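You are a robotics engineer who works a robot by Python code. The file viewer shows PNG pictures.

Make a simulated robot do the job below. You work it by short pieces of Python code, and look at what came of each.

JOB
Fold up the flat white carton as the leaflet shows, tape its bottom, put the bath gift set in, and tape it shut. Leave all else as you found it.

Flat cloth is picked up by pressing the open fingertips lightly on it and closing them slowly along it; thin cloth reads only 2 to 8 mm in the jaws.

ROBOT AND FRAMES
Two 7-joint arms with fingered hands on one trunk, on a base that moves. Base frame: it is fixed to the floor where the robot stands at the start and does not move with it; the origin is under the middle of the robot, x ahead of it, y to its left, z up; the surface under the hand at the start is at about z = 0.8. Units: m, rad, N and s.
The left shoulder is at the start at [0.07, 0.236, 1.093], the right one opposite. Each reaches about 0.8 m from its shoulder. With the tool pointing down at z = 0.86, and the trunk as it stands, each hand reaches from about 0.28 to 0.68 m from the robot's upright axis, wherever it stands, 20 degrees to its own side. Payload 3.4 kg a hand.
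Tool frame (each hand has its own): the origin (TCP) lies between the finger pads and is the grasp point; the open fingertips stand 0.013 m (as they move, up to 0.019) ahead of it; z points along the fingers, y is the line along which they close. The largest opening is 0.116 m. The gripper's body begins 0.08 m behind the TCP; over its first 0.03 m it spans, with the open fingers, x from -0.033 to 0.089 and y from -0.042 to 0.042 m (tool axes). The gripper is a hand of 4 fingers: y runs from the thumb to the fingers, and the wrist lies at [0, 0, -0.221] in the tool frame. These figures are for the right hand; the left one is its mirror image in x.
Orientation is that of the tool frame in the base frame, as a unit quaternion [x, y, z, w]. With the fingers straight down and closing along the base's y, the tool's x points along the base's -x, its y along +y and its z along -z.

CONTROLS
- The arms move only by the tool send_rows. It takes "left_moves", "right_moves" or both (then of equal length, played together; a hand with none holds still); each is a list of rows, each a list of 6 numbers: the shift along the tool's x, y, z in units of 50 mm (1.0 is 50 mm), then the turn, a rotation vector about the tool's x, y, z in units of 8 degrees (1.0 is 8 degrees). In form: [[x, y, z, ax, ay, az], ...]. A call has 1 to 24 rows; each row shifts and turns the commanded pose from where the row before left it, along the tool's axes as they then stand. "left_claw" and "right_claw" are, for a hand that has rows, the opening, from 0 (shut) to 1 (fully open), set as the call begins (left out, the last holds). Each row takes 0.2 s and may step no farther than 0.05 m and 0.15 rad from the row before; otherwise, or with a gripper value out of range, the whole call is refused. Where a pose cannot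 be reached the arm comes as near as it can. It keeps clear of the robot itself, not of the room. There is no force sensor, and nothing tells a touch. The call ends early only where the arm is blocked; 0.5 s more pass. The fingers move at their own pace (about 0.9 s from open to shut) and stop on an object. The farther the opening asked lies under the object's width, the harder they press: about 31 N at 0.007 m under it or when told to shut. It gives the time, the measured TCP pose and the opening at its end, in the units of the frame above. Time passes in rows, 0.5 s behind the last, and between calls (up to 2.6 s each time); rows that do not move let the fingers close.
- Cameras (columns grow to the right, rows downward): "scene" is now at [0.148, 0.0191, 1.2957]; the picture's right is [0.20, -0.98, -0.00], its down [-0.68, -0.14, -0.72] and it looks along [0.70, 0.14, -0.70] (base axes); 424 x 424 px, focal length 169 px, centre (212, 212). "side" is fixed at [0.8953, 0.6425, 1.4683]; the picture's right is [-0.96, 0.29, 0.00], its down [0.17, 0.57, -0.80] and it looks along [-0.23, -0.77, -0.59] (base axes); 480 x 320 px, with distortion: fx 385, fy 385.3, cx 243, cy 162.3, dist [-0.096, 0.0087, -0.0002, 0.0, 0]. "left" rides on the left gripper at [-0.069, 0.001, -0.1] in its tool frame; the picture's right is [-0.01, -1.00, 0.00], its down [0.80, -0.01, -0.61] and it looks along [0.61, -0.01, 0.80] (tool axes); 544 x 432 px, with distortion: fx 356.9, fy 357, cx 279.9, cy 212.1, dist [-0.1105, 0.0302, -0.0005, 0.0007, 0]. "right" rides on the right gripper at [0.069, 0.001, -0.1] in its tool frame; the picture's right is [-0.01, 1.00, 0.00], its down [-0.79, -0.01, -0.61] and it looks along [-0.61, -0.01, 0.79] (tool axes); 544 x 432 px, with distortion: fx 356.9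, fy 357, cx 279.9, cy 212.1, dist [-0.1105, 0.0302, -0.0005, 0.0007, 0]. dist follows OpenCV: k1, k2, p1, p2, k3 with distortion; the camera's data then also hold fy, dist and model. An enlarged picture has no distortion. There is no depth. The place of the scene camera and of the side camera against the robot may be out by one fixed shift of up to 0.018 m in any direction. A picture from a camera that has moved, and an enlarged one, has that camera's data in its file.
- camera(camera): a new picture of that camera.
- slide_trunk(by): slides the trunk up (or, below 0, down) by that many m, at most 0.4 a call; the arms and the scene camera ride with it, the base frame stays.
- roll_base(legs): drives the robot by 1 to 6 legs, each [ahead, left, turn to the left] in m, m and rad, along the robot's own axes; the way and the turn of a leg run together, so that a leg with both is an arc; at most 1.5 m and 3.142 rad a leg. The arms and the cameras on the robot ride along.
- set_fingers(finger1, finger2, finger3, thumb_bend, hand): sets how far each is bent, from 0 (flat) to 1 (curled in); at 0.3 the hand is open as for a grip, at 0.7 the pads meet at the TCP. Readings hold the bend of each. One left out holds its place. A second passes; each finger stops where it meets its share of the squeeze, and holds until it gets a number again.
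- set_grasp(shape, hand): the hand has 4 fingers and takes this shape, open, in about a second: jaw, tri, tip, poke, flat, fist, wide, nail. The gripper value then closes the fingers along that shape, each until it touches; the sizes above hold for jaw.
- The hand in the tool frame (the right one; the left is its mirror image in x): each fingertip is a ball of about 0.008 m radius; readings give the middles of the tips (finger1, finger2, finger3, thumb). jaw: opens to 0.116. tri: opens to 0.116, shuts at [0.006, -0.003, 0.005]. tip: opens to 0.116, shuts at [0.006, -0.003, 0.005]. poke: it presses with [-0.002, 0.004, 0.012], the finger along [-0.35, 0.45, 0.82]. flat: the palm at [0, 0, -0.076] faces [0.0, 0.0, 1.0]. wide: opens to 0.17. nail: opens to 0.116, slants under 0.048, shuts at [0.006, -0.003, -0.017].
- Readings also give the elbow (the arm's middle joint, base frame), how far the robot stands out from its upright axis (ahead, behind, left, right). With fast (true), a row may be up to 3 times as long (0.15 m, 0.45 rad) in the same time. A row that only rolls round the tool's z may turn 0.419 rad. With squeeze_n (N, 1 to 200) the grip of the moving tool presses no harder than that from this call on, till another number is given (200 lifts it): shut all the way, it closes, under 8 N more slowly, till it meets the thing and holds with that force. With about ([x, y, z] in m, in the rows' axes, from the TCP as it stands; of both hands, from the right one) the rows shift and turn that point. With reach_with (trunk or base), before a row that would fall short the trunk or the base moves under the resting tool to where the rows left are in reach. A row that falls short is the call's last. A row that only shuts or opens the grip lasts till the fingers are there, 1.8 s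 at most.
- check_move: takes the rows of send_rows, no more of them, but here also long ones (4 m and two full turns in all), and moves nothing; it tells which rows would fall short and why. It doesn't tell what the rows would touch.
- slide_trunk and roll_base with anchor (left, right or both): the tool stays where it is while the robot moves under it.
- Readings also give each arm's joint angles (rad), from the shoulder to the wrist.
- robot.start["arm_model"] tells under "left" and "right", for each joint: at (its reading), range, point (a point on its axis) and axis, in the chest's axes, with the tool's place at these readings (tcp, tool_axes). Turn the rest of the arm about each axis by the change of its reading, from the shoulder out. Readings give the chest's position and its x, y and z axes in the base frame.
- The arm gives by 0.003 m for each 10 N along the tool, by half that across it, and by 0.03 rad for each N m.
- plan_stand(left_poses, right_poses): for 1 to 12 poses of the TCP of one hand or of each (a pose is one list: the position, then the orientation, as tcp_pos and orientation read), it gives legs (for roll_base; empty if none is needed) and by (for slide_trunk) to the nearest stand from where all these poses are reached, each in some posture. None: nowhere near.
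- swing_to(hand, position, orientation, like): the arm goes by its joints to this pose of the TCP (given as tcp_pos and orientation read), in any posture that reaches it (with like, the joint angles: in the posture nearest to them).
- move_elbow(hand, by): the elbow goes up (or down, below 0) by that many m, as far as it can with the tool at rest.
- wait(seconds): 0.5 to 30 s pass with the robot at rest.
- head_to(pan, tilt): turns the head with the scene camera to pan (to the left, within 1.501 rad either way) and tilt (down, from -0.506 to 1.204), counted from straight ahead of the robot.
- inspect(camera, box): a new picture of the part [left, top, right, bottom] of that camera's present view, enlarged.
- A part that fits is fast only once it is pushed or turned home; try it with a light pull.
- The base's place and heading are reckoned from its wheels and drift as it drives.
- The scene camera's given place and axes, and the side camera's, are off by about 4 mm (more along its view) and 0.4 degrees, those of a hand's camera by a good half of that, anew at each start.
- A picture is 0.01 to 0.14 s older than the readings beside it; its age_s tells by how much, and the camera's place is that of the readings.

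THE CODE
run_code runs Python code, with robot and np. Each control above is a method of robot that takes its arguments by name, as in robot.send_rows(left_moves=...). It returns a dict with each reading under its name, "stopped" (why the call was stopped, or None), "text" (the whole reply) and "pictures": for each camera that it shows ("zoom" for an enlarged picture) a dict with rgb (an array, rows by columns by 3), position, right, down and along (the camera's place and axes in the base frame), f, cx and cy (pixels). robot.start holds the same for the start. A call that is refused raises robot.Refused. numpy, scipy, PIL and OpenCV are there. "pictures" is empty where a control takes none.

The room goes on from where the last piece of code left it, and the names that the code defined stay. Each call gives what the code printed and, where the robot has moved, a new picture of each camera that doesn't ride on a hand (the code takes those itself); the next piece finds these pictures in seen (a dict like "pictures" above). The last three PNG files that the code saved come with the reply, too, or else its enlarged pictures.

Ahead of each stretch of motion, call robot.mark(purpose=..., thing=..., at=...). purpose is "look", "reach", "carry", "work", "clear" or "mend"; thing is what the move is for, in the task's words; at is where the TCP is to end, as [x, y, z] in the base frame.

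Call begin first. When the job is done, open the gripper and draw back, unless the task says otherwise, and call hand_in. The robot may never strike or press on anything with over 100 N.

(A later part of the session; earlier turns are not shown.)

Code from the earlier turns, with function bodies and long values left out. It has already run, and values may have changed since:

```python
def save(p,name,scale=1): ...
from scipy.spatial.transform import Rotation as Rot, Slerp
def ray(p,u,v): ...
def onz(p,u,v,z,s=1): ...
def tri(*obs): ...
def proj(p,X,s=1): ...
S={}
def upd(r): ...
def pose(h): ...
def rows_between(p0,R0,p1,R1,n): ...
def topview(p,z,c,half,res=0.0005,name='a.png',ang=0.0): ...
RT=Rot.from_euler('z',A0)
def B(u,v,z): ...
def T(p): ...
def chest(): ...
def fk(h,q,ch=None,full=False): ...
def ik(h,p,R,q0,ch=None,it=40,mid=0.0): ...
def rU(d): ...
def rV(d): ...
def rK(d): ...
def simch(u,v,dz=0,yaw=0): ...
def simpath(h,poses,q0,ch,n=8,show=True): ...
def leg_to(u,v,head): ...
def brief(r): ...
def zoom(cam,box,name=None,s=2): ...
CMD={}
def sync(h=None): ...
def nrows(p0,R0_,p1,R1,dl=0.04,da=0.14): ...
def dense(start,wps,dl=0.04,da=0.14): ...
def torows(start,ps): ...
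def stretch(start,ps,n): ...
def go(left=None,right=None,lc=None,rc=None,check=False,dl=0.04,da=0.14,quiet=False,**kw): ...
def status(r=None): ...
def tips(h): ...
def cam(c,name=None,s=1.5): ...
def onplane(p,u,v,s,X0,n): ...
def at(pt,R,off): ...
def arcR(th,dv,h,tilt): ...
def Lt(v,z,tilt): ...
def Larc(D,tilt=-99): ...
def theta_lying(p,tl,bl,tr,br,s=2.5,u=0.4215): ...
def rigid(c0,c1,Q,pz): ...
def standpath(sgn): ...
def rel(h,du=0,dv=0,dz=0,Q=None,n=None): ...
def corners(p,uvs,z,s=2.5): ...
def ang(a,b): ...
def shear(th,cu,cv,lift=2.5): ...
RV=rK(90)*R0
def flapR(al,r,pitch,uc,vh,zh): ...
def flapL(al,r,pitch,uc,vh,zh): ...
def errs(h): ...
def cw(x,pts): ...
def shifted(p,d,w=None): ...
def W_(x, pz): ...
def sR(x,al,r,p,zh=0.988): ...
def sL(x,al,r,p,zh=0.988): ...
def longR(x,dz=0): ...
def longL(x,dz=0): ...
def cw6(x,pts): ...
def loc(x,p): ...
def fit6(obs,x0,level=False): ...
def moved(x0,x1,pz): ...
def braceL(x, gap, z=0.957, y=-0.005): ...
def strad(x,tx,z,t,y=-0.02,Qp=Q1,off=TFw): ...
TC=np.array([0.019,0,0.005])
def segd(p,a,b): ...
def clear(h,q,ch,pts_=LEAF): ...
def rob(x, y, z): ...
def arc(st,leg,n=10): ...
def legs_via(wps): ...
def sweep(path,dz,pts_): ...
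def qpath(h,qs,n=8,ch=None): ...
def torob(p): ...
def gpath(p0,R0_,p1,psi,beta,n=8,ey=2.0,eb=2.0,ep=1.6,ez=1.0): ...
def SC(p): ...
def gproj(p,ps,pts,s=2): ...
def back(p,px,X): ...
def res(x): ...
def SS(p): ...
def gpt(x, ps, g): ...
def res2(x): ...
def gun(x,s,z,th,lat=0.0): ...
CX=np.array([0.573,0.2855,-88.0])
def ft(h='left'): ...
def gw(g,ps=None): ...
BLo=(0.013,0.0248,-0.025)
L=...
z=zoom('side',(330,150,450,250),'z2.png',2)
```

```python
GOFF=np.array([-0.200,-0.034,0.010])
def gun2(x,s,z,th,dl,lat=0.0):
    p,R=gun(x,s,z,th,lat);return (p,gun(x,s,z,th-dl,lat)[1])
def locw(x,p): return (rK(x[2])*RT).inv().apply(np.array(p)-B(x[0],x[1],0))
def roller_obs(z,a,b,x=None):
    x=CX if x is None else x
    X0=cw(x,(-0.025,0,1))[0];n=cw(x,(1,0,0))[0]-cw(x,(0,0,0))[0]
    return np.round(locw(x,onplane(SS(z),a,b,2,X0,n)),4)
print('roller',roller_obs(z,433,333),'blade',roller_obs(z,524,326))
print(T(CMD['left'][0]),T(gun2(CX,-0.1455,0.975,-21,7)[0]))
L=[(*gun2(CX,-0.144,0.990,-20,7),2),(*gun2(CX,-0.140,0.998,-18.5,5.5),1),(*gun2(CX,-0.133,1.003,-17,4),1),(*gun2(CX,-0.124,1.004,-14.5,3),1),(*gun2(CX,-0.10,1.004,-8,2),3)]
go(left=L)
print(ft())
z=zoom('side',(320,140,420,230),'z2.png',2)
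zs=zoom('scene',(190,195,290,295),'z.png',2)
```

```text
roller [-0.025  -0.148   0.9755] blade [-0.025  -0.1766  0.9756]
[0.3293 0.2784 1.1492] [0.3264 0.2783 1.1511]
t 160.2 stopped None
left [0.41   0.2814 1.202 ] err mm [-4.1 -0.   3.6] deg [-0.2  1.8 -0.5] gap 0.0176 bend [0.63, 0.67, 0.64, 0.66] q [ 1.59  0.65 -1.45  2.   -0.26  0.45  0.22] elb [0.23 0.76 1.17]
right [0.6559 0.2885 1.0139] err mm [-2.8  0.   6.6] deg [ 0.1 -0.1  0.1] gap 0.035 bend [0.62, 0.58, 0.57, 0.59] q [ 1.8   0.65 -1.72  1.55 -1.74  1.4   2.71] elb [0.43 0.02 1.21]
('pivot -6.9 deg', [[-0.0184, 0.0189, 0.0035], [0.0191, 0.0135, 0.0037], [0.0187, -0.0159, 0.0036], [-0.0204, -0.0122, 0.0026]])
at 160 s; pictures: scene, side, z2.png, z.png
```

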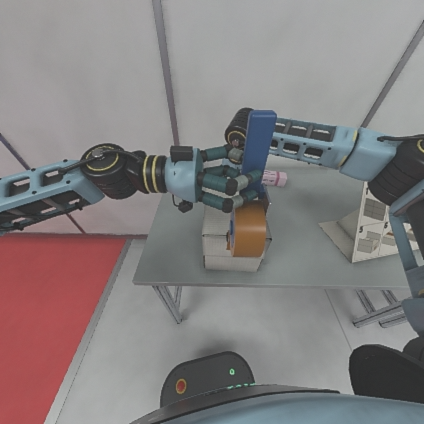

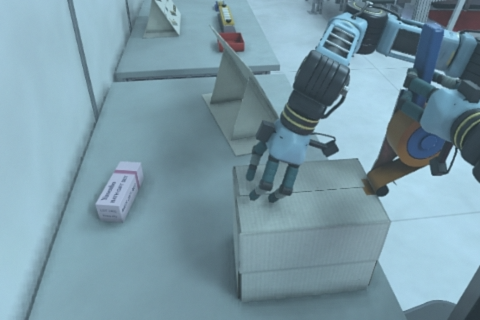

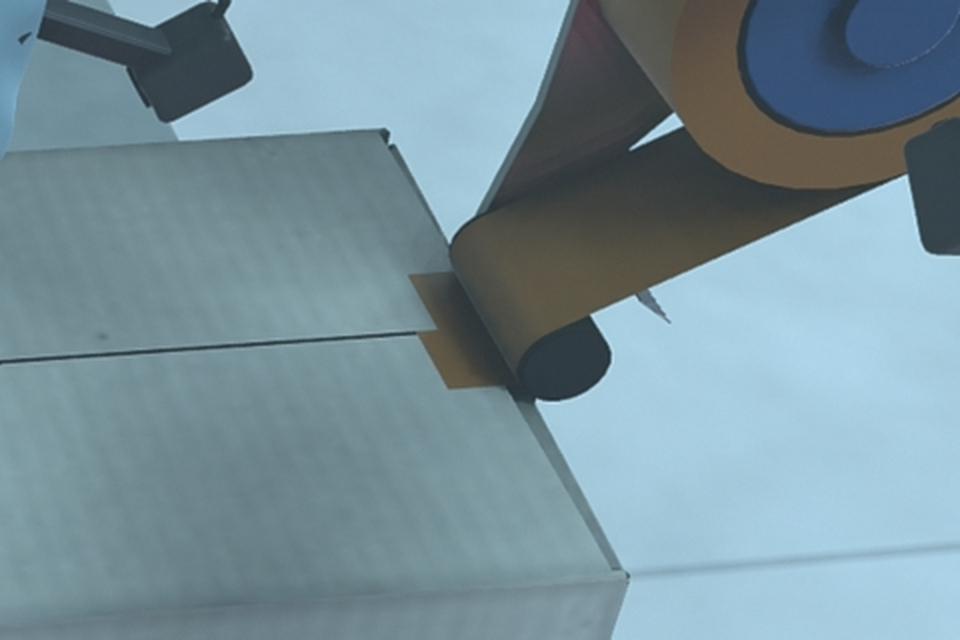

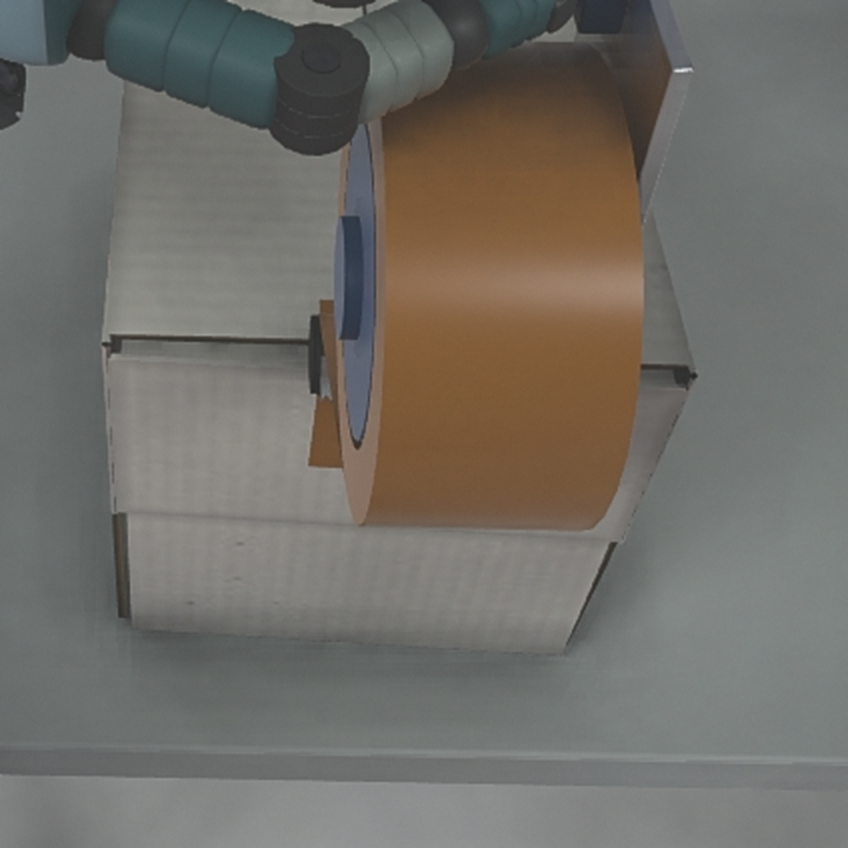

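```python
print('roller',roller_obs(z,566,360),'blade',roller_obs(z,670,323))
for a in [(449,388),(409,275),(418,334),(436,329),(510,387),(628,577),(385,129)]: print(a,np.round(locw(CX,onz(SS(z),*a,0.995,2)),4))
zz=SC(zs);n=cw(CX,(0,1,0))[0]-cw(CX,(0,0,0))[0]
print('tape end on wall',locw(CX,onplane(zz,309,465,2,cw(CX,(0,-0.1335,1))[0],n)))
print('grip',locw(CX,pose('left')[0]))
```

```text
roller [-0.025  -0.1374  1.0058] blade [-0.025  -0.1629  1.016 ]
(449, 388) [-0.0208 -0.1099  0.995 ]
(409, 275) [ 0.0255 -0.1168  0.995 ]
(418, 334) [ 0.001  -0.1099  0.995 ]
(436, 329) [ 0.0025 -0.1155  0.995 ]
(510, 387) [-0.0221 -0.126   0.995 ]
(628, 577) [-0.0913 -0.1267  0.995 ]
(385, 129) [ 0.0924 -0.1351  0.995 ]
tape end on wall [-0.0208 -0.1335  0.9363]
grip [-0.0016 -0.1631  1.202 ]
at 160 s; pictures: none, as the robot has not moved
```

```python
GOFF=np.array([-0.198,-0.034,0.010])
L=[(*gun2(CX,-0.115,1.007,-1,7),2),(*gun2(CX,-0.102,1.005,-2,6),1),(*gun2(CX,-0.085,1.004,-2,5),2)]
go(left=L)
print(ft())
z=zoom('side',(300,140,400,230),'z2.png',2)
print('grip',locw(CX,pose('left')[0]))
```

```text
t 161.6 stopped None
left [0.4481 0.2832 1.2004] err mm [-1.7  0.5 -1.1] deg [ 0.3 -0.5 -0.2] gap 0.0184 bend [0.65, 0.66, 0.65, 0.65] q [ 1.58  0.58 -1.44  1.84 -0.26  0.53  0.2 ] elb [0.25 0.74 1.17]
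right [0.6564 0.2885 1.0139] err mm [-2.3  0.   6.6] deg [0.  0.2 0.1] gap 0.0351 bend [0.61, 0.58, 0.57, 0.59] q [ 1.8   0.66 -1.71  1.56 -1.74  1.4   2.71] elb [0.42 0.02 1.22]
('pivot -1.7 deg', [[-0.019, 0.0164, 0.0024], [0.0194, 0.0153, 0.0035], [0.019, -0.0157, 0.0035], [-0.0194, -0.0145, 0.0033]])
grip [-0.0021 -0.1249  1.2004]
at 162 s; pictures: scene, side, z2.png
```

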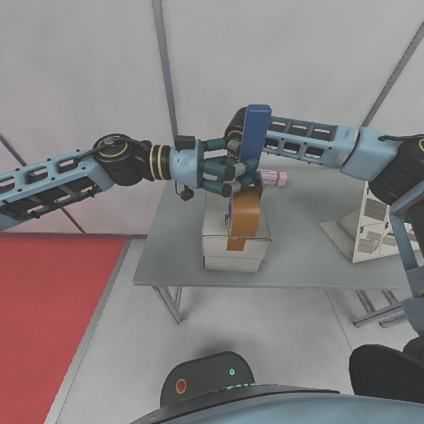

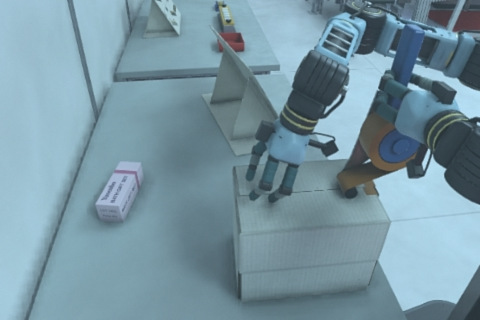

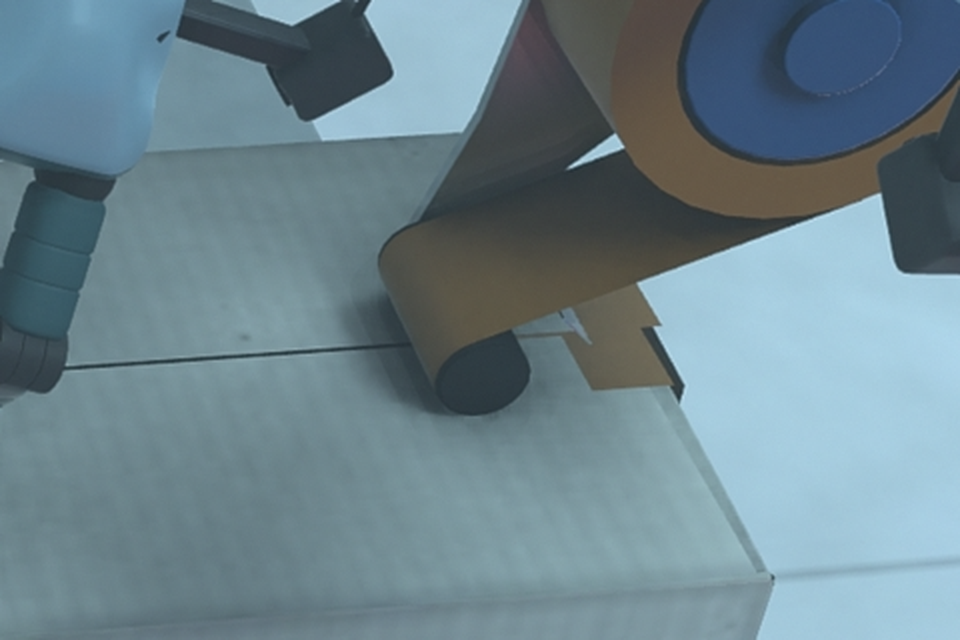

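```python
print('roller',roller_obs(z,483,372))
go(left=[(*gun2(CX,-0.088,1.0005,1,2),2)])
print(ft())
z=zoom('side',(325,160,395,220),'z2.png',2)
print('grip',locw(CX,pose('left')[0]))
```

```text
roller [-0.025  -0.0762  1.0076]
t 162.7 stopped None
left [0.455  0.2831 1.201 ] err mm [-2.1  0.1  1.3] deg [ 0.2 -1.3 -0.2] gap 0.0186 bend [0.66, 0.65, 0.66, 0.64] q [ 1.59  0.56 -1.46  1.8  -0.22  0.56  0.27] elb [0.25 0.74 1.17]
right [0.6562 0.2885 1.0139] err mm [-2.5  0.   6.6] deg [-0.1  0.   0. ] gap 0.0351 bend [0.61, 0.58, 0.57, 0.59] q [ 1.8   0.66 -1.71  1.56 -1.74  1.4   2.71] elb [0.42 0.02 1.22]
('pivot 0.4 deg', [[-0.0188, 0.0154, 0.0024], [0.0189, 0.0158, 0.0039], [0.0193, -0.0148, 0.0039], [-0.0183, -0.0149, 0.0035]])
grip [-0.0017 -0.118   1.201 ]
at 163 s; pictures: scene, side, z2.png
```

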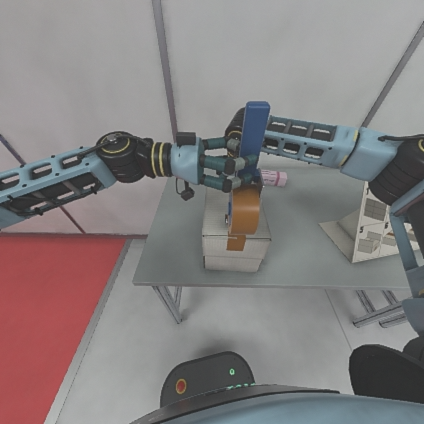

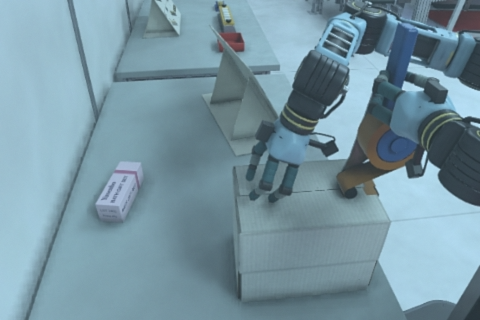

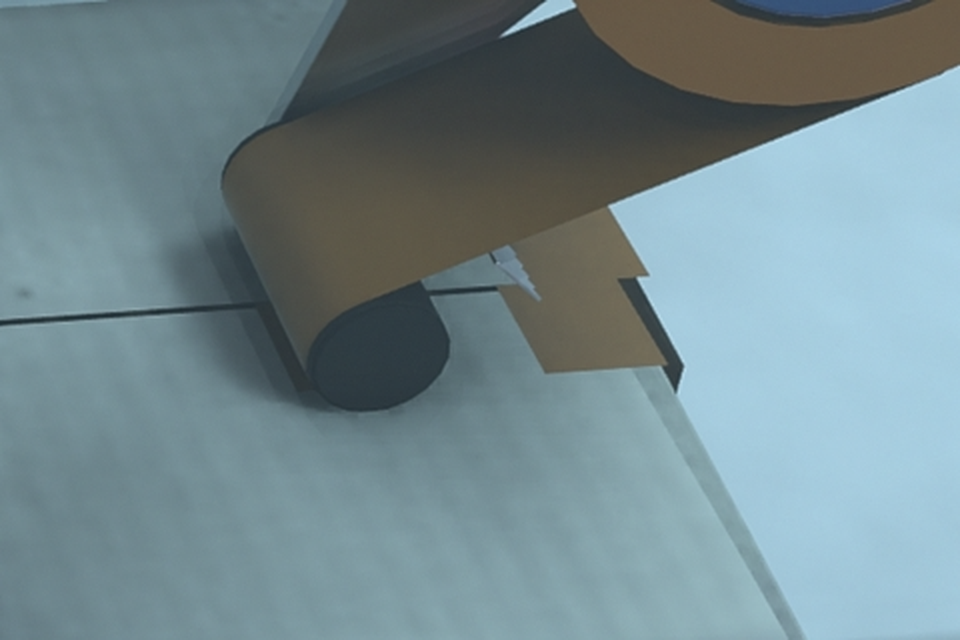

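```python
robot.mark(purpose='mend',thing='unpressed part of the tape',at=gun2(CX,-0.08,1.0005,1,2)[0].tolist())
go(left=[(*gun2(CX,-0.122,1.0005,1,2),3),(*gun2(CX,-0.122,1.0005,1,2),1),(*gun2(CX,-0.080,1.0005,1,2),4)])
print(ft())
z=zoom('side',(315,160,395,220),'z2.png',2)
print('grip',locw(CX,pose('left')[0]))
```

```text
t 164.9 stopped None
left [0.4638 0.2821 1.2012] err mm [-1.3 -1.1  1.5] deg [-0.1 -0.6 -0.2] gap 0.0186 bend [0.65, 0.65, 0.66, 0.64] q [ 1.59  0.54 -1.45  1.76 -0.23  0.57  0.28] elb [0.25 0.73 1.17]
right [0.6562 0.2885 1.0139] err mm [-2.5  0.   6.6] deg [-0.1  0.   0. ] gap 0.0351 bend [0.61, 0.58, 0.57, 0.59] q [ 1.8   0.66 -1.71  1.56 -1.74  1.4   2.71] elb [0.42 0.02 1.21]
('pivot 1.0 deg', [[-0.0188, 0.0154, 0.0024], [0.0189, 0.0158, 0.0039], [0.0191, -0.014, 0.0041], [-0.0183, -0.0149, 0.0035]])
grip [-0.0005 -0.1093  1.2012]
at 165 s; pictures: scene, side, z2.png
```

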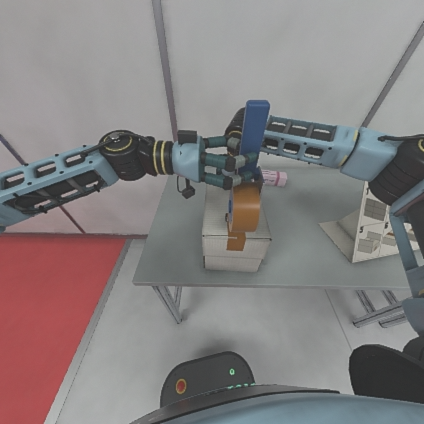

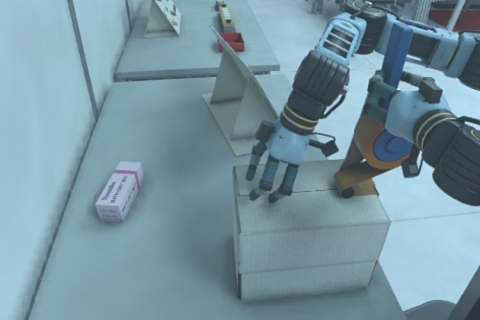

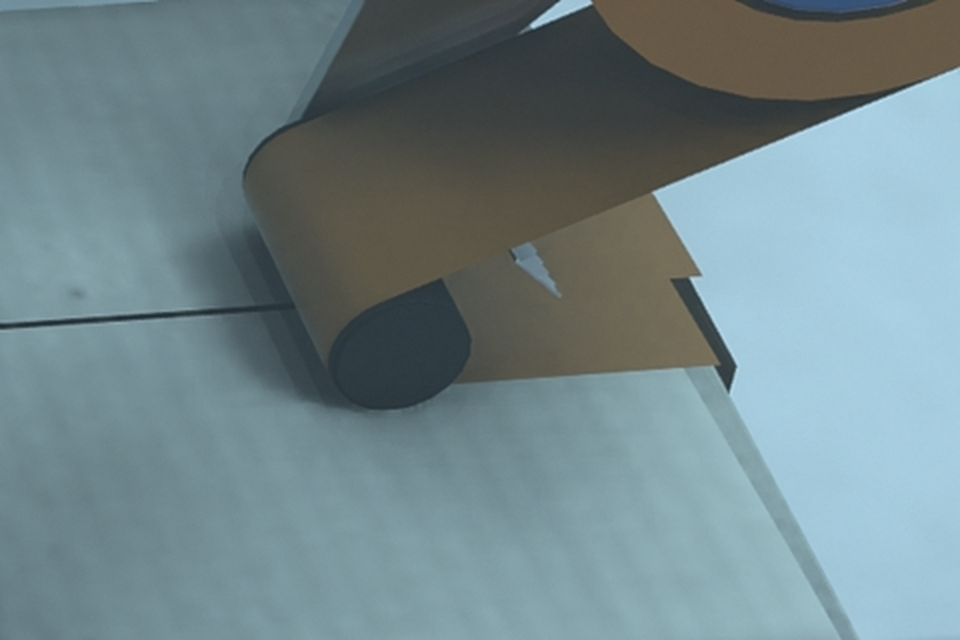

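```python
def holdR(x,z,s=0.02,lat=0.077,lean=45):
    Q=rK(x[2]+90)*rU(lean)*RV
    return (cw(x,(lat,s,z))[0]-Q.apply(TC),Q)
Rr=[rel('right',dz=0.012,n=2),rel('right',dv=-0.02,dz=0.04,n=1),holdR(CX,1.03,0.03,0.085),holdR(CX,1.010)]
qr=simpath('right',[w[:2] for w in Rr],S['right_joint angles'],chest())
ch2=simch(0.20,0.24,0.072,-12)
simpath('right',[holdR(CX,1.0)],qr,ch2)
ql=simpath('left',[gun2(CX,0.05,1.0005,1,2)],S['left_joint angles'],chest())
simpath('left',[gun2(CX,0.05,1.0005,1,2),gun2(CX,0.13,1.0005,12,0),gun2(CX,0.146,0.99,50,-7),gun2(CX,0.146,0.935,50,-7)],ql,ch2)
robot.mark(purpose='reach',thing='carton, to steady it',at=Rr[-1][0].tolist())
go(right=Rr,rc=0.9)
print(ft())
z=zoom('side',(220,130,420,260),'z2.png',2)
```

```text
right [0.6587 0.2885 1.0193] q [ 1.8   0.64 -1.7   1.52 -1.73  1.41  2.69] err 0.000 elbow [0.42 0.02 1.21]
right [0.6587 0.2685 1.0473] q [ 1.84  0.69 -1.67  1.53 -1.7   1.46  2.64] err 0.000 elbow [0.41 0.01 1.22]
right [0.6056 0.2115 1.047 ] q [ 1.56  1.17 -1.44  1.54 -0.91  1.26  0.53] err 0.000 elbow [ 0.35 -0.1   1.17]
right [0.5953 0.2191 1.027 ] q [ 1.52  1.19 -1.46  1.61 -0.93  1.19  0.53] err 0.000 elbow [ 0.35 -0.1   1.16]
right [0.5953 0.2191 1.017 ] q [ 1.55  0.61 -1.53  1.87 -1.09  0.96  0.86] err 0.000 elbow [ 0.42 -0.19  1.16]
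left [0.595  0.2878 1.1997] q [ 1.58  0.11 -1.42  0.88 -0.21  1.01  0.17] err 0.000 elbow [0.3  0.63 1.17]
left [0.595  0.2878 1.1997] q [ 1.53  1.68 -1.38  2.36 -0.1   0.63  0.24] err 0.000 elbow [0.37 0.73 1.17]
left [0.7135 0.2919 1.2014] q [ 1.53  1.33 -1.39  1.85 -0.16  0.81  0.46] err 0.000 elbow [0.46 0.69 1.17]
left [0.8508 0.2967 1.1417] q [ 1.53  0.84 -1.55  0.98 -0.06  1.2   1.  ] err 0.000 elbow [0.55 0.59 1.16]
left [0.8508 0.2967 1.0867] q [ 1.42  0.81 -1.55  0.94 -0.03  1.22  0.89] err 0.000 elbow [0.55 0.59 1.14]
t 169.4 stopped None
left [0.4663 0.2817 1.202 ] err mm [ 1.2 -1.5  2.3] deg [ 0.  -0.8  0.2] gap 0.0186 bend [0.65, 0.65, 0.66, 0.64] q [ 1.58  0.55 -1.45  1.77 -0.23  0.56  0.27] elb [0.26 0.73 1.17]
right [0.5948 0.2211 1.0277] err mm [-0.5  2.   0.7] deg [ 0.1 -0.1 -0.1] gap 0.1031 bend [0.34, 0.34, 0.34, 0.35] q [ 1.5   1.21 -1.43  1.65 -0.94  1.18  0.55] elb [ 0.35 -0.1   1.16]
('pivot 1.0 deg', [[-0.0188, 0.0154, 0.0024], [0.0189, 0.0158, 0.0039], [0.0183, -0.0138, 0.003], [-0.0196, -0.0147, 0.0041]])
at 169 s; pictures: scene, side, z2.png
```

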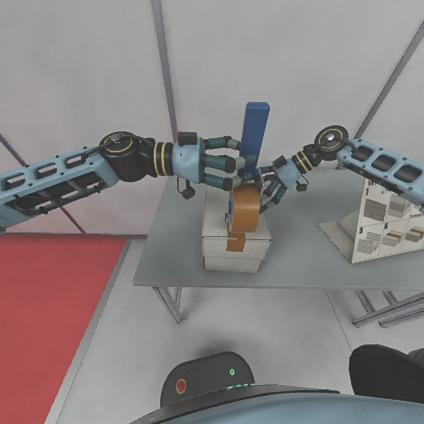

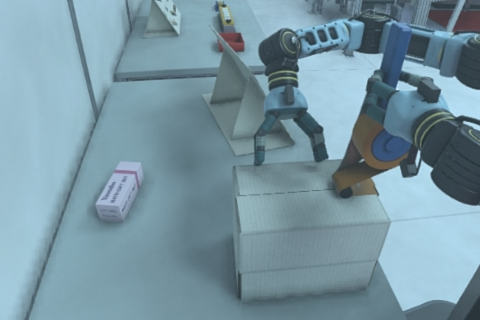

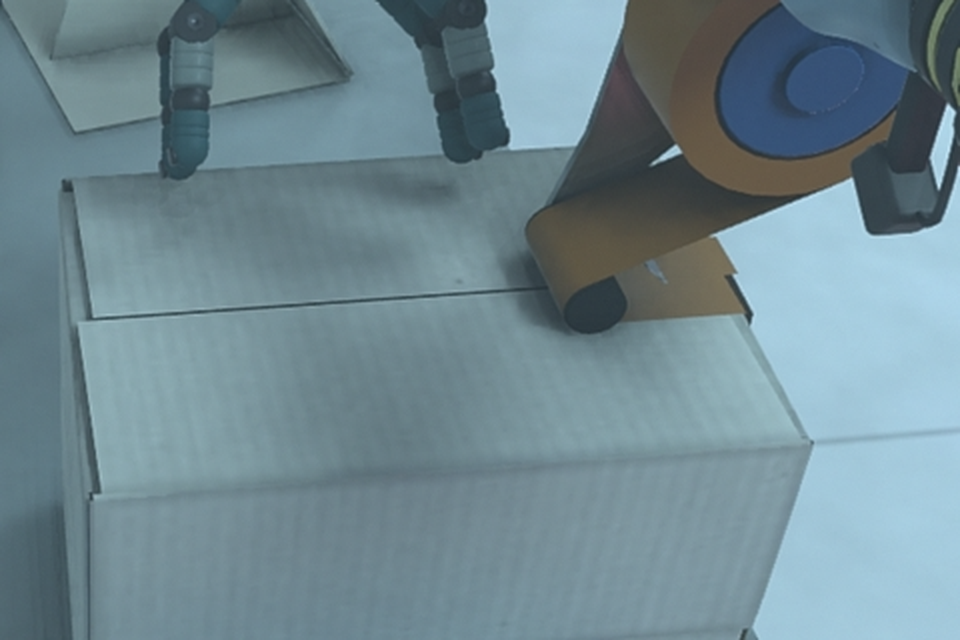

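```python
robot.mark(purpose='work',thing='tape on the carton bottom',at=gun2(CX,0.05,1.0005,1,2)[0].tolist())
go(left=[(*gun2(CX,0.048,1.0005,1,1),8)])
print(ft())
z=zoom('side',(220,130,420,260),'z2.png',2)
print(legs_via([(0.20,0.24,-12)])[0])
```

```text
t 171.7 stopped None
left [0.5928 0.287  1.2021] err mm [-0.3 -0.7  2.4] deg [ 0.1 -0.7 -0.1] gap 0.0186 bend [0.65, 0.65, 0.66, 0.64] q [ 1.57  0.16 -1.41  0.98 -0.22  0.97  0.19] elb [0.3  0.64 1.17]
right [0.5947 0.2211 1.0278] err mm [-0.6  2.   0.8] deg [ 0.1 -0.1 -0.1] gap 0.1031 bend [0.34, 0.34, 0.34, 0.35] q [ 1.5   1.21 -1.43  1.65 -0.94  1.18  0.55] elb [ 0.35 -0.1   1.16]
('pivot 1.0 deg', [[-0.0188, 0.0154, 0.0024], [0.0189, 0.0158, 0.0039], [0.0183, -0.0138, 0.003], [-0.0196, -0.0147, 0.0041]])
[[0.16719830790503729, -0.07321669031128271, -0.4684070449666731]]
at 172 s; pictures: scene, side, z2.png
```

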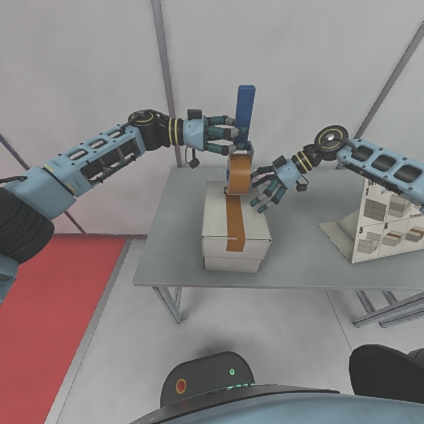

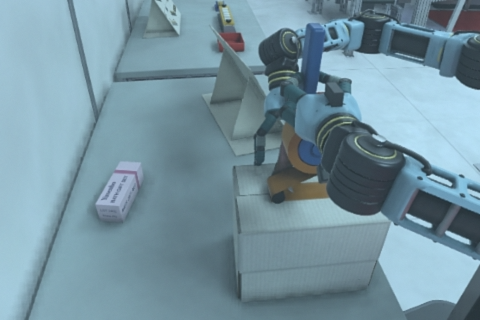

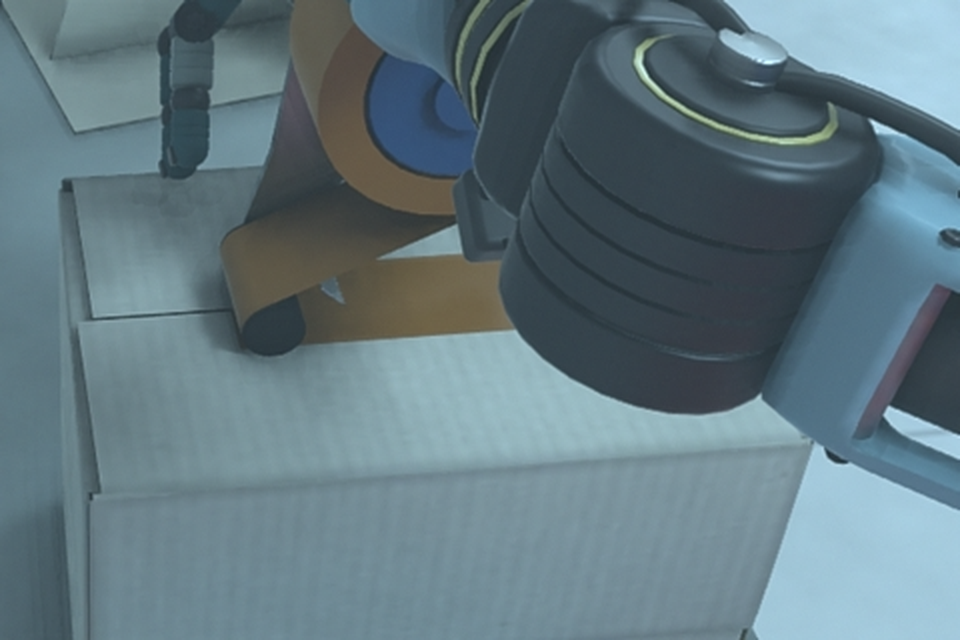

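```python
C0={h:CMD[h] for h in CMD}; P0={h:pose(h) for h in CMD}
r=upd(robot.roll_base(legs=legs_via([(0.20,0.24,-12)])[0],anchor='both'))
brief(r);print(r['text'][:600]);status()
print(ft())
z=zoom('side',(220,130,420,260),'z2.png',2)
```

```text
t 177.0 stopped None
left [0.5931 0.2905 1.201 ] gap 0.0184 q [1.527, 1.698, -1.36, 2.396, -0.094, 0.614, 0.239] elbow [0.37 0.73 1.17]
right [0.597  0.225  1.0281] gap 0.1031 q [1.592, 0.63, -1.539, 1.906, -1.08, 0.944, 0.892] elbow [ 0.43 -0.19  1.17]
base [0.2043 0.2466] -11.6 chest z 1.1681
time_s: 177.0
left_tcp_pos: [0.6388, 0.1675, 1.201]
left_orientation: [-0.475, 0.541, -0.458, -0.521]
left_finger_gap: 0.0184
left_shape: jaw
left_bend: [0.65, 0.64, 0.67, 0.64]
left_fingertips: [[-0.0188, 0.0154, 0.0024], [0.0192, 0.0177, 0.0043], [0.0183, -0.0138, 0.003], [-0.0196, -0.0147, 0.0041]]
left_joint angles: [1.527, 1.698, -1.36, 2.396, -0.094, 0.614, 0.239]
left_elbow: [0.5052, 0.6452, 1.1742]
right_tcp_pos: [0.6297, 0.1026, 1.0281]
right_orientation: [-0.599, 0.702, 0.25, 0.292]
right_finger_gap: 0.1031
right_shape: jaw
right_bend: [0.34, 0.34, 0.34, 0.35]
right_fingertips: [[0.0
left [0.5931 0.2905 1.201 ] err mm [0.1 2.7 1.3] deg [-0.  -0.8  0.5] gap 0.0184 bend [0.65, 0.64, 0.67, 0.64] q [ 1.53  1.7  -1.36  2.4  -0.09  0.61  0.24] elb [0.37 0.73 1.17]
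right [0.597  0.225  1.0281] err mm [1.7 5.9 1.1] deg [0.2 0.1 0.4] gap 0.1031 bend [0.34, 0.34, 0.34, 0.35] q [ 1.59  0.63 -1.54  1.91 -1.08  0.94  0.89] elb [ 0.43 -0.19  1.17]
('pivot 2.4 deg', [[-0.0188, 0.0154, 0.0024], [0.0192, 0.0177, 0.0043], [0.0183, -0.0138, 0.003], [-0.0196, -0.0147, 0.0041]])
at 177 s; pictures: scene, side, z2.png
```

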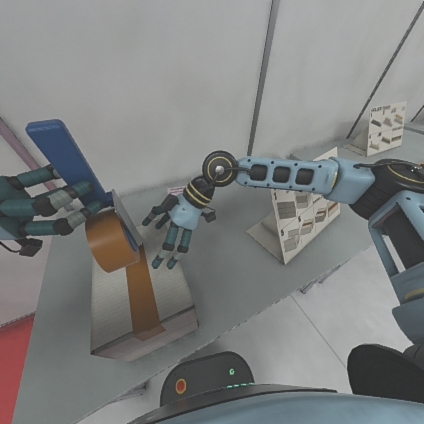

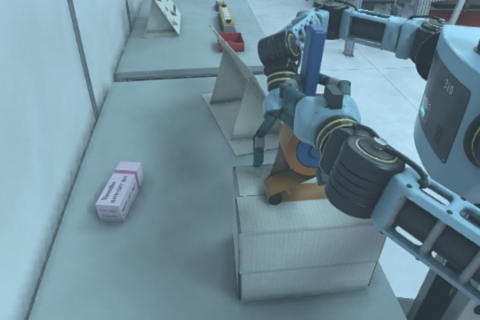

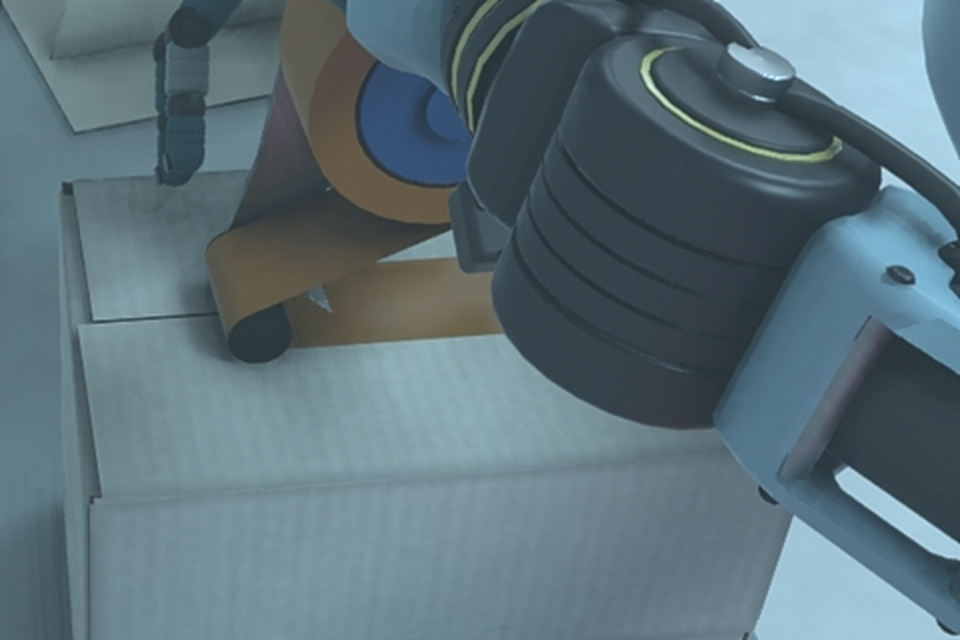

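```python
for h in CMD:
    d=pose(h)[0]-P0[h][0];d[2]=0
    w=(pose(h)[1]*P0[h][1].inv()).as_rotvec();w[:2]=0
    CMD[h]=(C0[h][0]+d,Rot.from_rotvec(w)*C0[h][1])
for a,zz in [((90,499),0.993),((63,183),0.993),((79,326),0.995),((92,320),0.995),((72,330),0.988)]: print(a,np.round(locw(CX,onz(SS(z),*a,zz,2)),4))
print('roller',roller_obs(z,259,335), 'tape edge',np.round(locw(CX,onz(SS(z),330,345,0.995,2)),4),np.round(locw(CX,onz(SS(z),420,260,0.995,2)),4))
LAT=-0.003
L=[(*gun2(CX,0.122,1.001,10,0,LAT),7)]
go(left=L,right=[(*holdR(CX,0.9985,lat=0.075),3),(*holdR(CX,0.9985,lat=0.075),4)])
print(ft())
z=zoom('side',(205,150,305,240),'z2.png',2)
```

```text
(90, 499) [-0.088   0.1328  0.993 ]
(63, 183) [0.0918 0.1237 0.993 ]
(79, 326) [-0.0014  0.1271  0.995 ]
(92, 320) [0.0016 0.1218 0.995 ]
(72, 330) [0.0044 0.1292 0.988 ]
roller [-0.025   0.0625  1.0055] tape edge [-0.0219  0.0339  0.995 ] [ 0.0239 -0.0133  0.995 ]
t 179.1 stopped None
left [0.6979 0.2937 1.205 ] err mm [-0.5 -0.7  2.9] deg [-0.1 -0.9 -0.3] gap 0.0191 bend [0.65, 0.64, 0.67, 0.64] q [ 1.49  1.38 -1.33  1.95 -0.18  0.77  0.44] elb [0.45 0.7  1.17]
right [0.5955 0.2227 1.0186] err mm [0.3 1.6 3.1] deg [ 0.1  0.1 -0.1] gap 0.106 bend [0.34, 0.34, 0.34, 0.33] q [ 1.58  0.64 -1.56  1.92 -1.1   0.92  0.9 ] elb [ 0.43 -0.19  1.17]
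('pivot 1.0 deg', [[-0.0189, 0.0164, 0.0039], [0.0192, 0.0177, 0.0043], [0.0183, -0.0138, 0.003], [-0.0184, -0.0138, 0.0034]])
at 179 s; pictures: scene, side, z2.png
```

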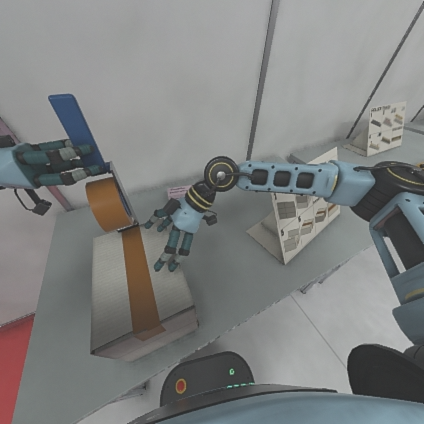

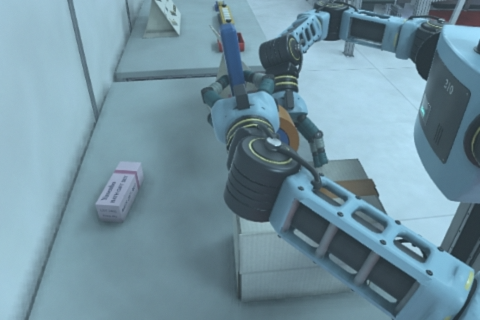

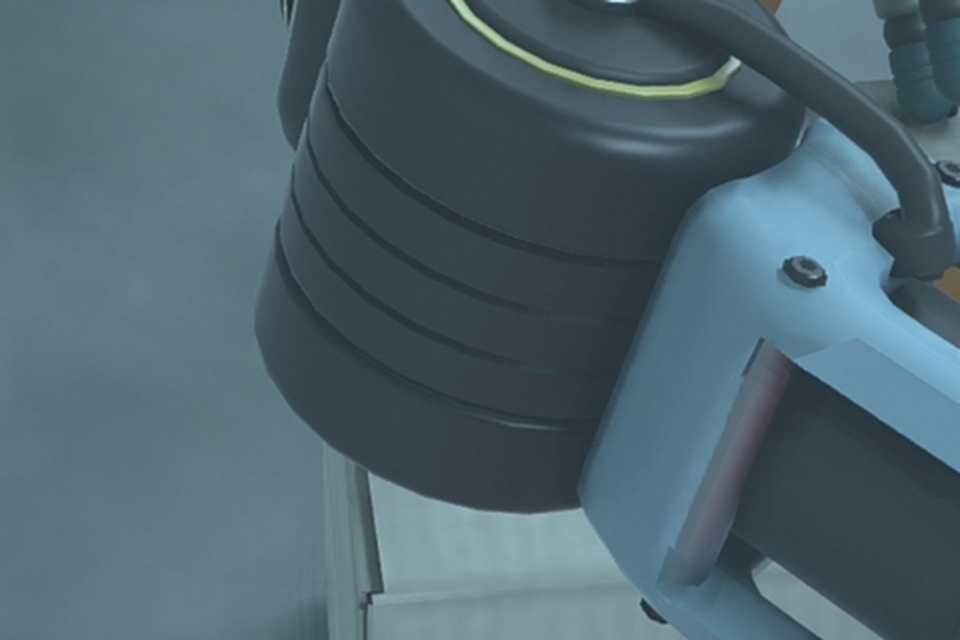

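```python
zs=SC(zoom('scene',(85,185,175,275),'z.png',2))
print('pred',proj(zs,[gw((0,0,-0.025)),gw((0,0,0.025)),gw(BLo)],2))
print(np.round(proj(zs,[B(*t) for t in tips('right')],2)), tips('right'))
```

```text
pred [[316.7055 417.6116]
 [499.1941 363.0091]
 [297.5794 438.1227]]
[[818. 779.]
 [679. 772.]
 [585. 390.]
 [706. 416.]] [[0.536  0.2105 1.0012]
 [0.5343 0.2377 1.0283]
 [0.6551 0.2419 1.0281]
 [0.6563 0.2147 1.0025]]
at 179 s; pictures: z.png
```

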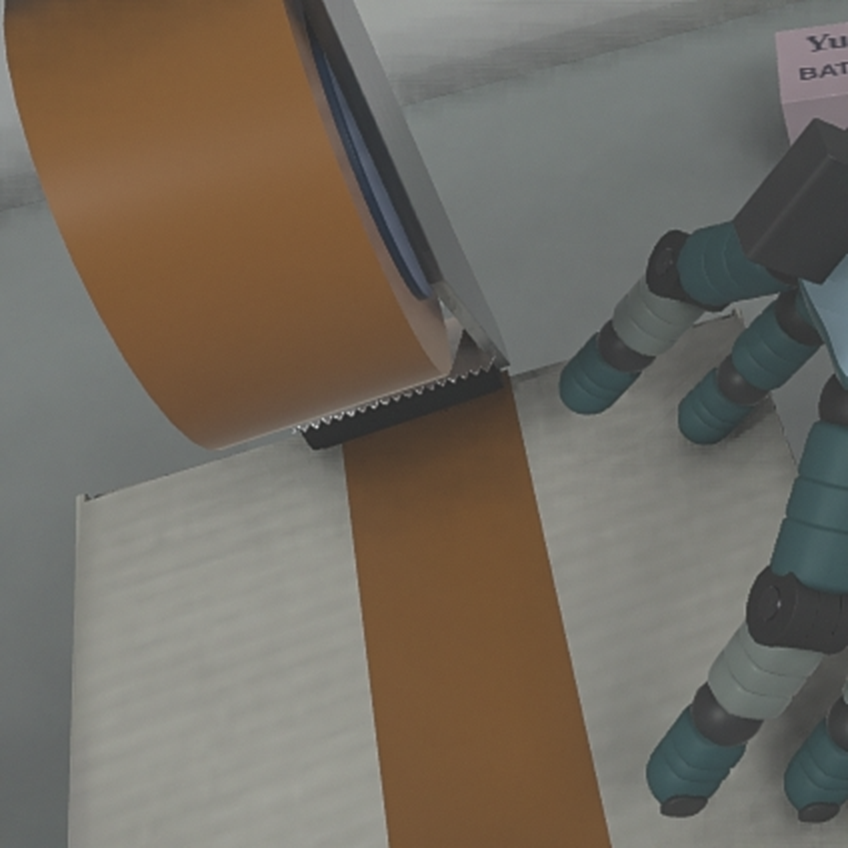

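```python
for a in [(77,497),(740,313),(510,375),(344,447)]: print(np.round(locw(CX,onz(zs,*a,0.994,2)),4))
LAT=-0.001
sc,zc=0.127,0.992
L=[]
for nu,th,dl,rad in [(10,18,0,0.012),(20,26,0,0.013),(30,34,0,0.013),(40,42,0,0.013),(50,49,-1,0.013),(65,54,-3,0.0135),(85,55,-6.5,0.015)]:
    L.append((*gun2(CX,sc+rad*np.sin(np.radians(nu)),zc+rad*np.cos(np.radians(nu)),th,dl,LAT),1))
L+=[(*gun2(CX,0.142,0.978,55,-7.5,LAT),2)]
go(left=L,check=True)
print([np.round([np.linalg.norm(b[0]-a[0]),(b[1]*a[1].inv()).magnitude()],3).tolist() for a,b in zip([CMD['left']]+L[:-1],L)])
```

```text
[-0.0925  0.132   0.994 ]
[0.0924 0.125  0.994 ]
[0.0238 0.1283 0.994 ]
[-0.0235  0.12    0.994 ]
9 rows: every row is in reach
left fingertips at the last pose, as now bent (base frame): [[0.878, 0.121, 1.129], [0.911, 0.114, 1.147], [0.925, 0.114, 1.12], [0.892, 0.121, 1.102]]
[[0.035, 0.14], [0.03, 0.14], [0.03, 0.14], [0.03, 0.14], [0.027, 0.14], [0.021, 0.122], [0.009, 0.079], [0.015, 0.017]]
at 179 s; pictures: scene, side
```

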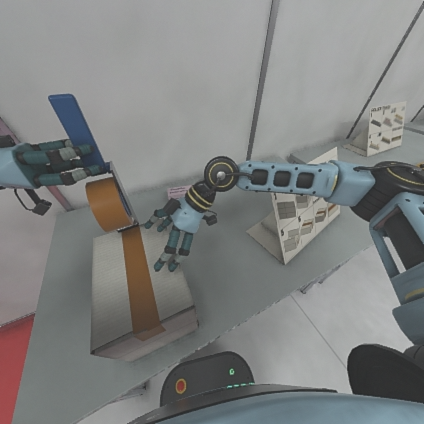

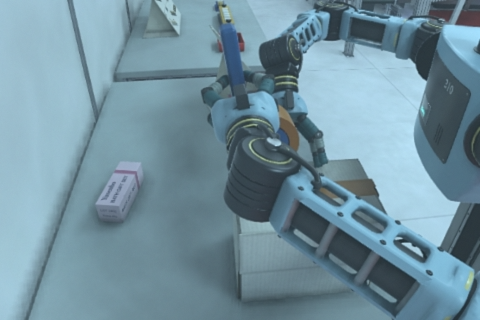

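```python
go(left=L)
print(ft())
z=zoom('side',(170,140,280,250),'z2.png',2)
zs=SC(zoom('scene',(85,165,175,255),'z.png',2))
```

```text
t 181.6 stopped None
left [0.8622 0.297  1.1216] err mm [ 2.7 -1.1  3.9] deg [-0.  -0.2  0. ] gap 0.0185 bend [0.65, 0.65, 0.66, 0.64] q [ 1.46  0.8  -1.5   0.95 -0.09  1.22  1.07] elb [0.56 0.59 1.15]
right [0.5956 0.2232 1.0183] err mm [0.4 2.1 2.8] deg [0.1 0.2 0.1] gap 0.1033 bend [0.34, 0.34, 0.34, 0.35] q [ 1.58  0.64 -1.56  1.93 -1.1   0.92  0.89] elb [ 0.43 -0.19  1.17]
('pivot -0.5 deg', [[-0.0189, 0.0164, 0.0039], [0.0199, 0.0157, 0.0039], [0.0183, -0.0138, 0.003], [-0.0184, -0.0138, 0.0034]])
at 182 s; pictures: scene, side, z2.png, z.png
```

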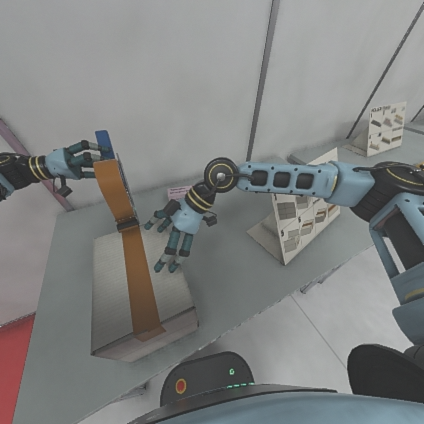

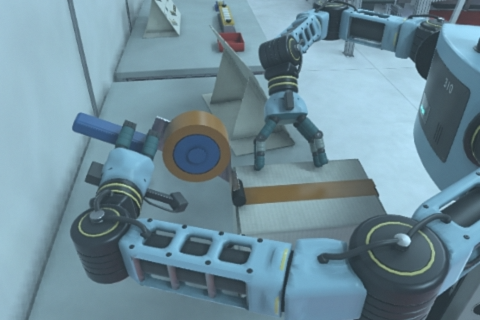

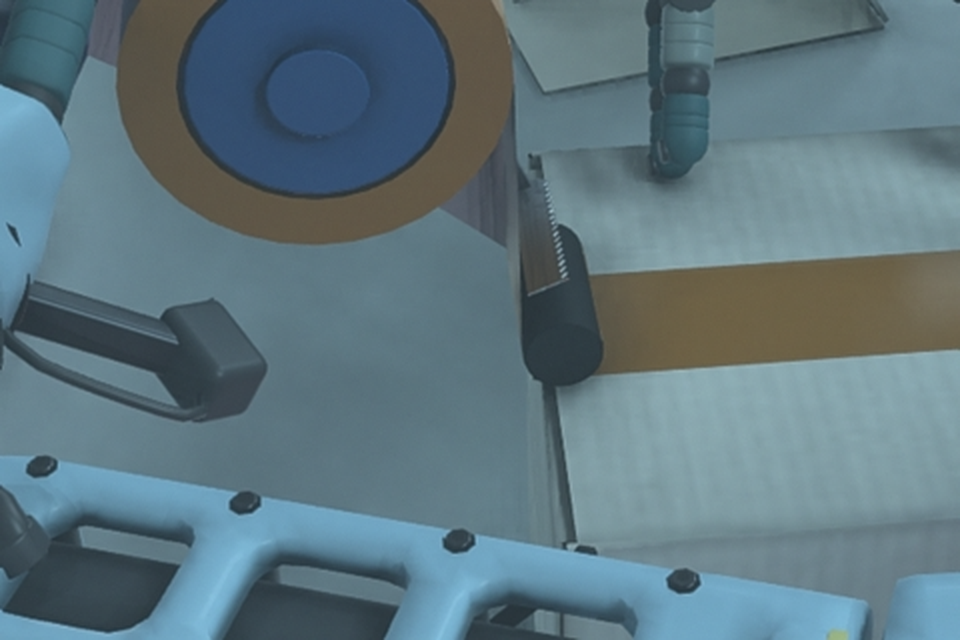

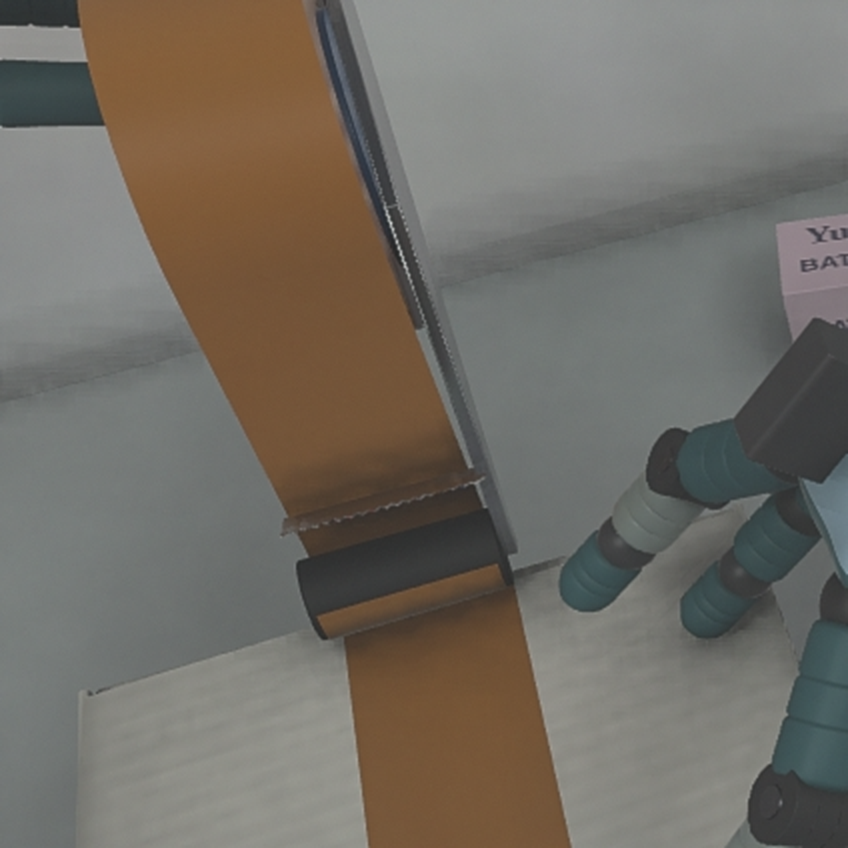

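```python
print('roller',roller_obs(z,566,355))
LAT=0.001
L=[(*gun2(CX,0.136,1.004,61,0,LAT),2),(*gun2(CX,0.147,0.994,59,0,LAT),1),(*gun2(CX,0.147,0.980,57,0,LAT),2),(*gun2(CX,0.142,0.976,55,-7.5,LAT),3)]
go(left=L)
print(ft())
z=zoom('side',(170,140,280,250),'z2.png',2)
```

```text
roller [-0.025   0.1247  1.0063]
t 183.7 stopped None
left [0.8653 0.2948 1.1198] err mm [ 5.8 -1.3  4.1] deg [ 0.1 -1.6 -0.2] gap 0.0194 bend [0.67, 0.64, 0.66, 0.63] q [ 1.46  0.79 -1.48  0.94 -0.1   1.22  1.04] elb [0.56 0.59 1.15]
right [0.5958 0.2232 1.0183] err mm [0.6 2.  2.8] deg [ 0.2  0.  -0.2] gap 0.1045 bend [0.34, 0.34, 0.34, 0.34] q [ 1.58  0.65 -1.56  1.94 -1.11  0.92  0.9 ] elb [ 0.43 -0.19  1.17]
('pivot 5.2 deg', [[-0.0188, 0.0134, 0.0046], [0.0197, 0.0172, 0.0035], [0.0183, -0.0138, 0.003], [-0.0192, -0.0169, 0.0045]])
at 184 s; pictures: scene, side, z2.png
```

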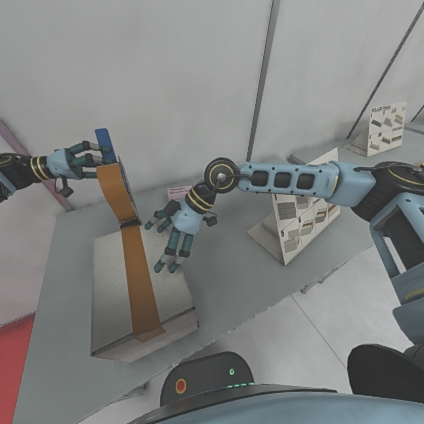

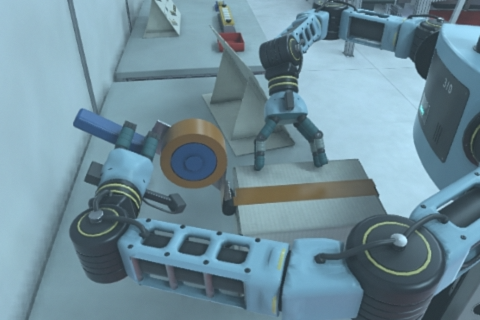

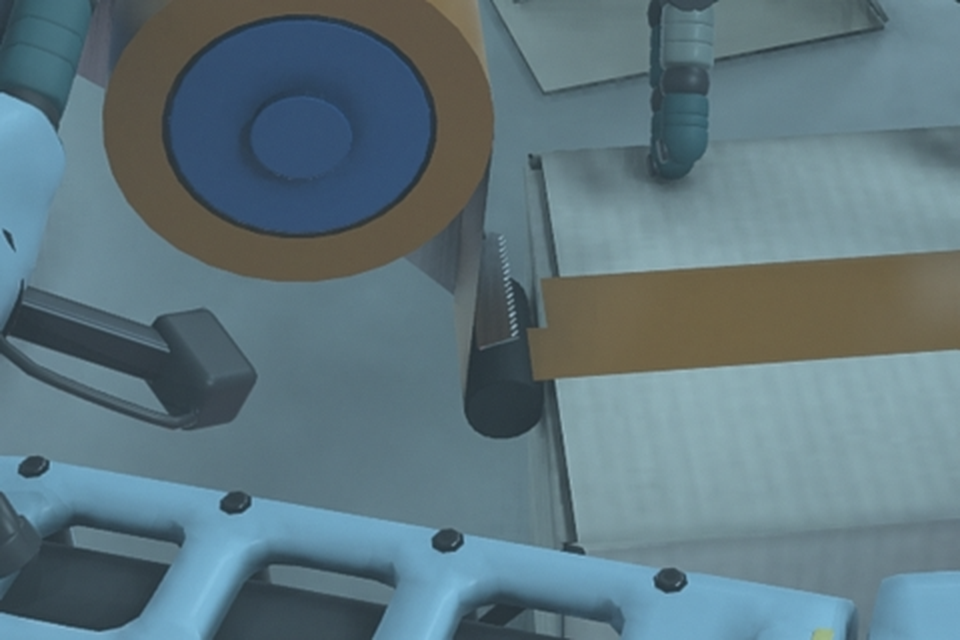

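```python
print('roller',roller_obs(z,503,408))
go(left=[(*gun2(CX,0.142,0.928,55,-7.5,LAT),5)])
print(ft())
z=zoom('side',(185,160,265,250),'z2.png',2)
```

```text
roller [-0.025   0.1436  0.9866]
t 185.2 stopped None
left [0.8634 0.2963 1.0737] err mm [3.8 0.3 6. ] deg [ 0.1 -1.7 -0.2] gap 0.0194 bend [0.67, 0.64, 0.67, 0.63] q [ 1.36  0.77 -1.47  0.89 -0.09  1.24  0.95] elb [0.56 0.58 1.13]
right [0.5946 0.2248 1.0184] err mm [-0.7  3.6  2.9] deg [ 0.2 -0.3 -0.1] gap 0.1054 bend [0.34, 0.34, 0.34, 0.33] q [ 1.58  0.65 -1.56  1.94 -1.11  0.91  0.9 ] elb [ 0.43 -0.19  1.18]
('pivot 5.2 deg', [[-0.0188, 0.0134, 0.0046], [0.0197, 0.0172, 0.0035], [0.0183, -0.0138, 0.003], [-0.0192, -0.0169, 0.0045]])
at 185 s; pictures: scene, side, z2.png
```

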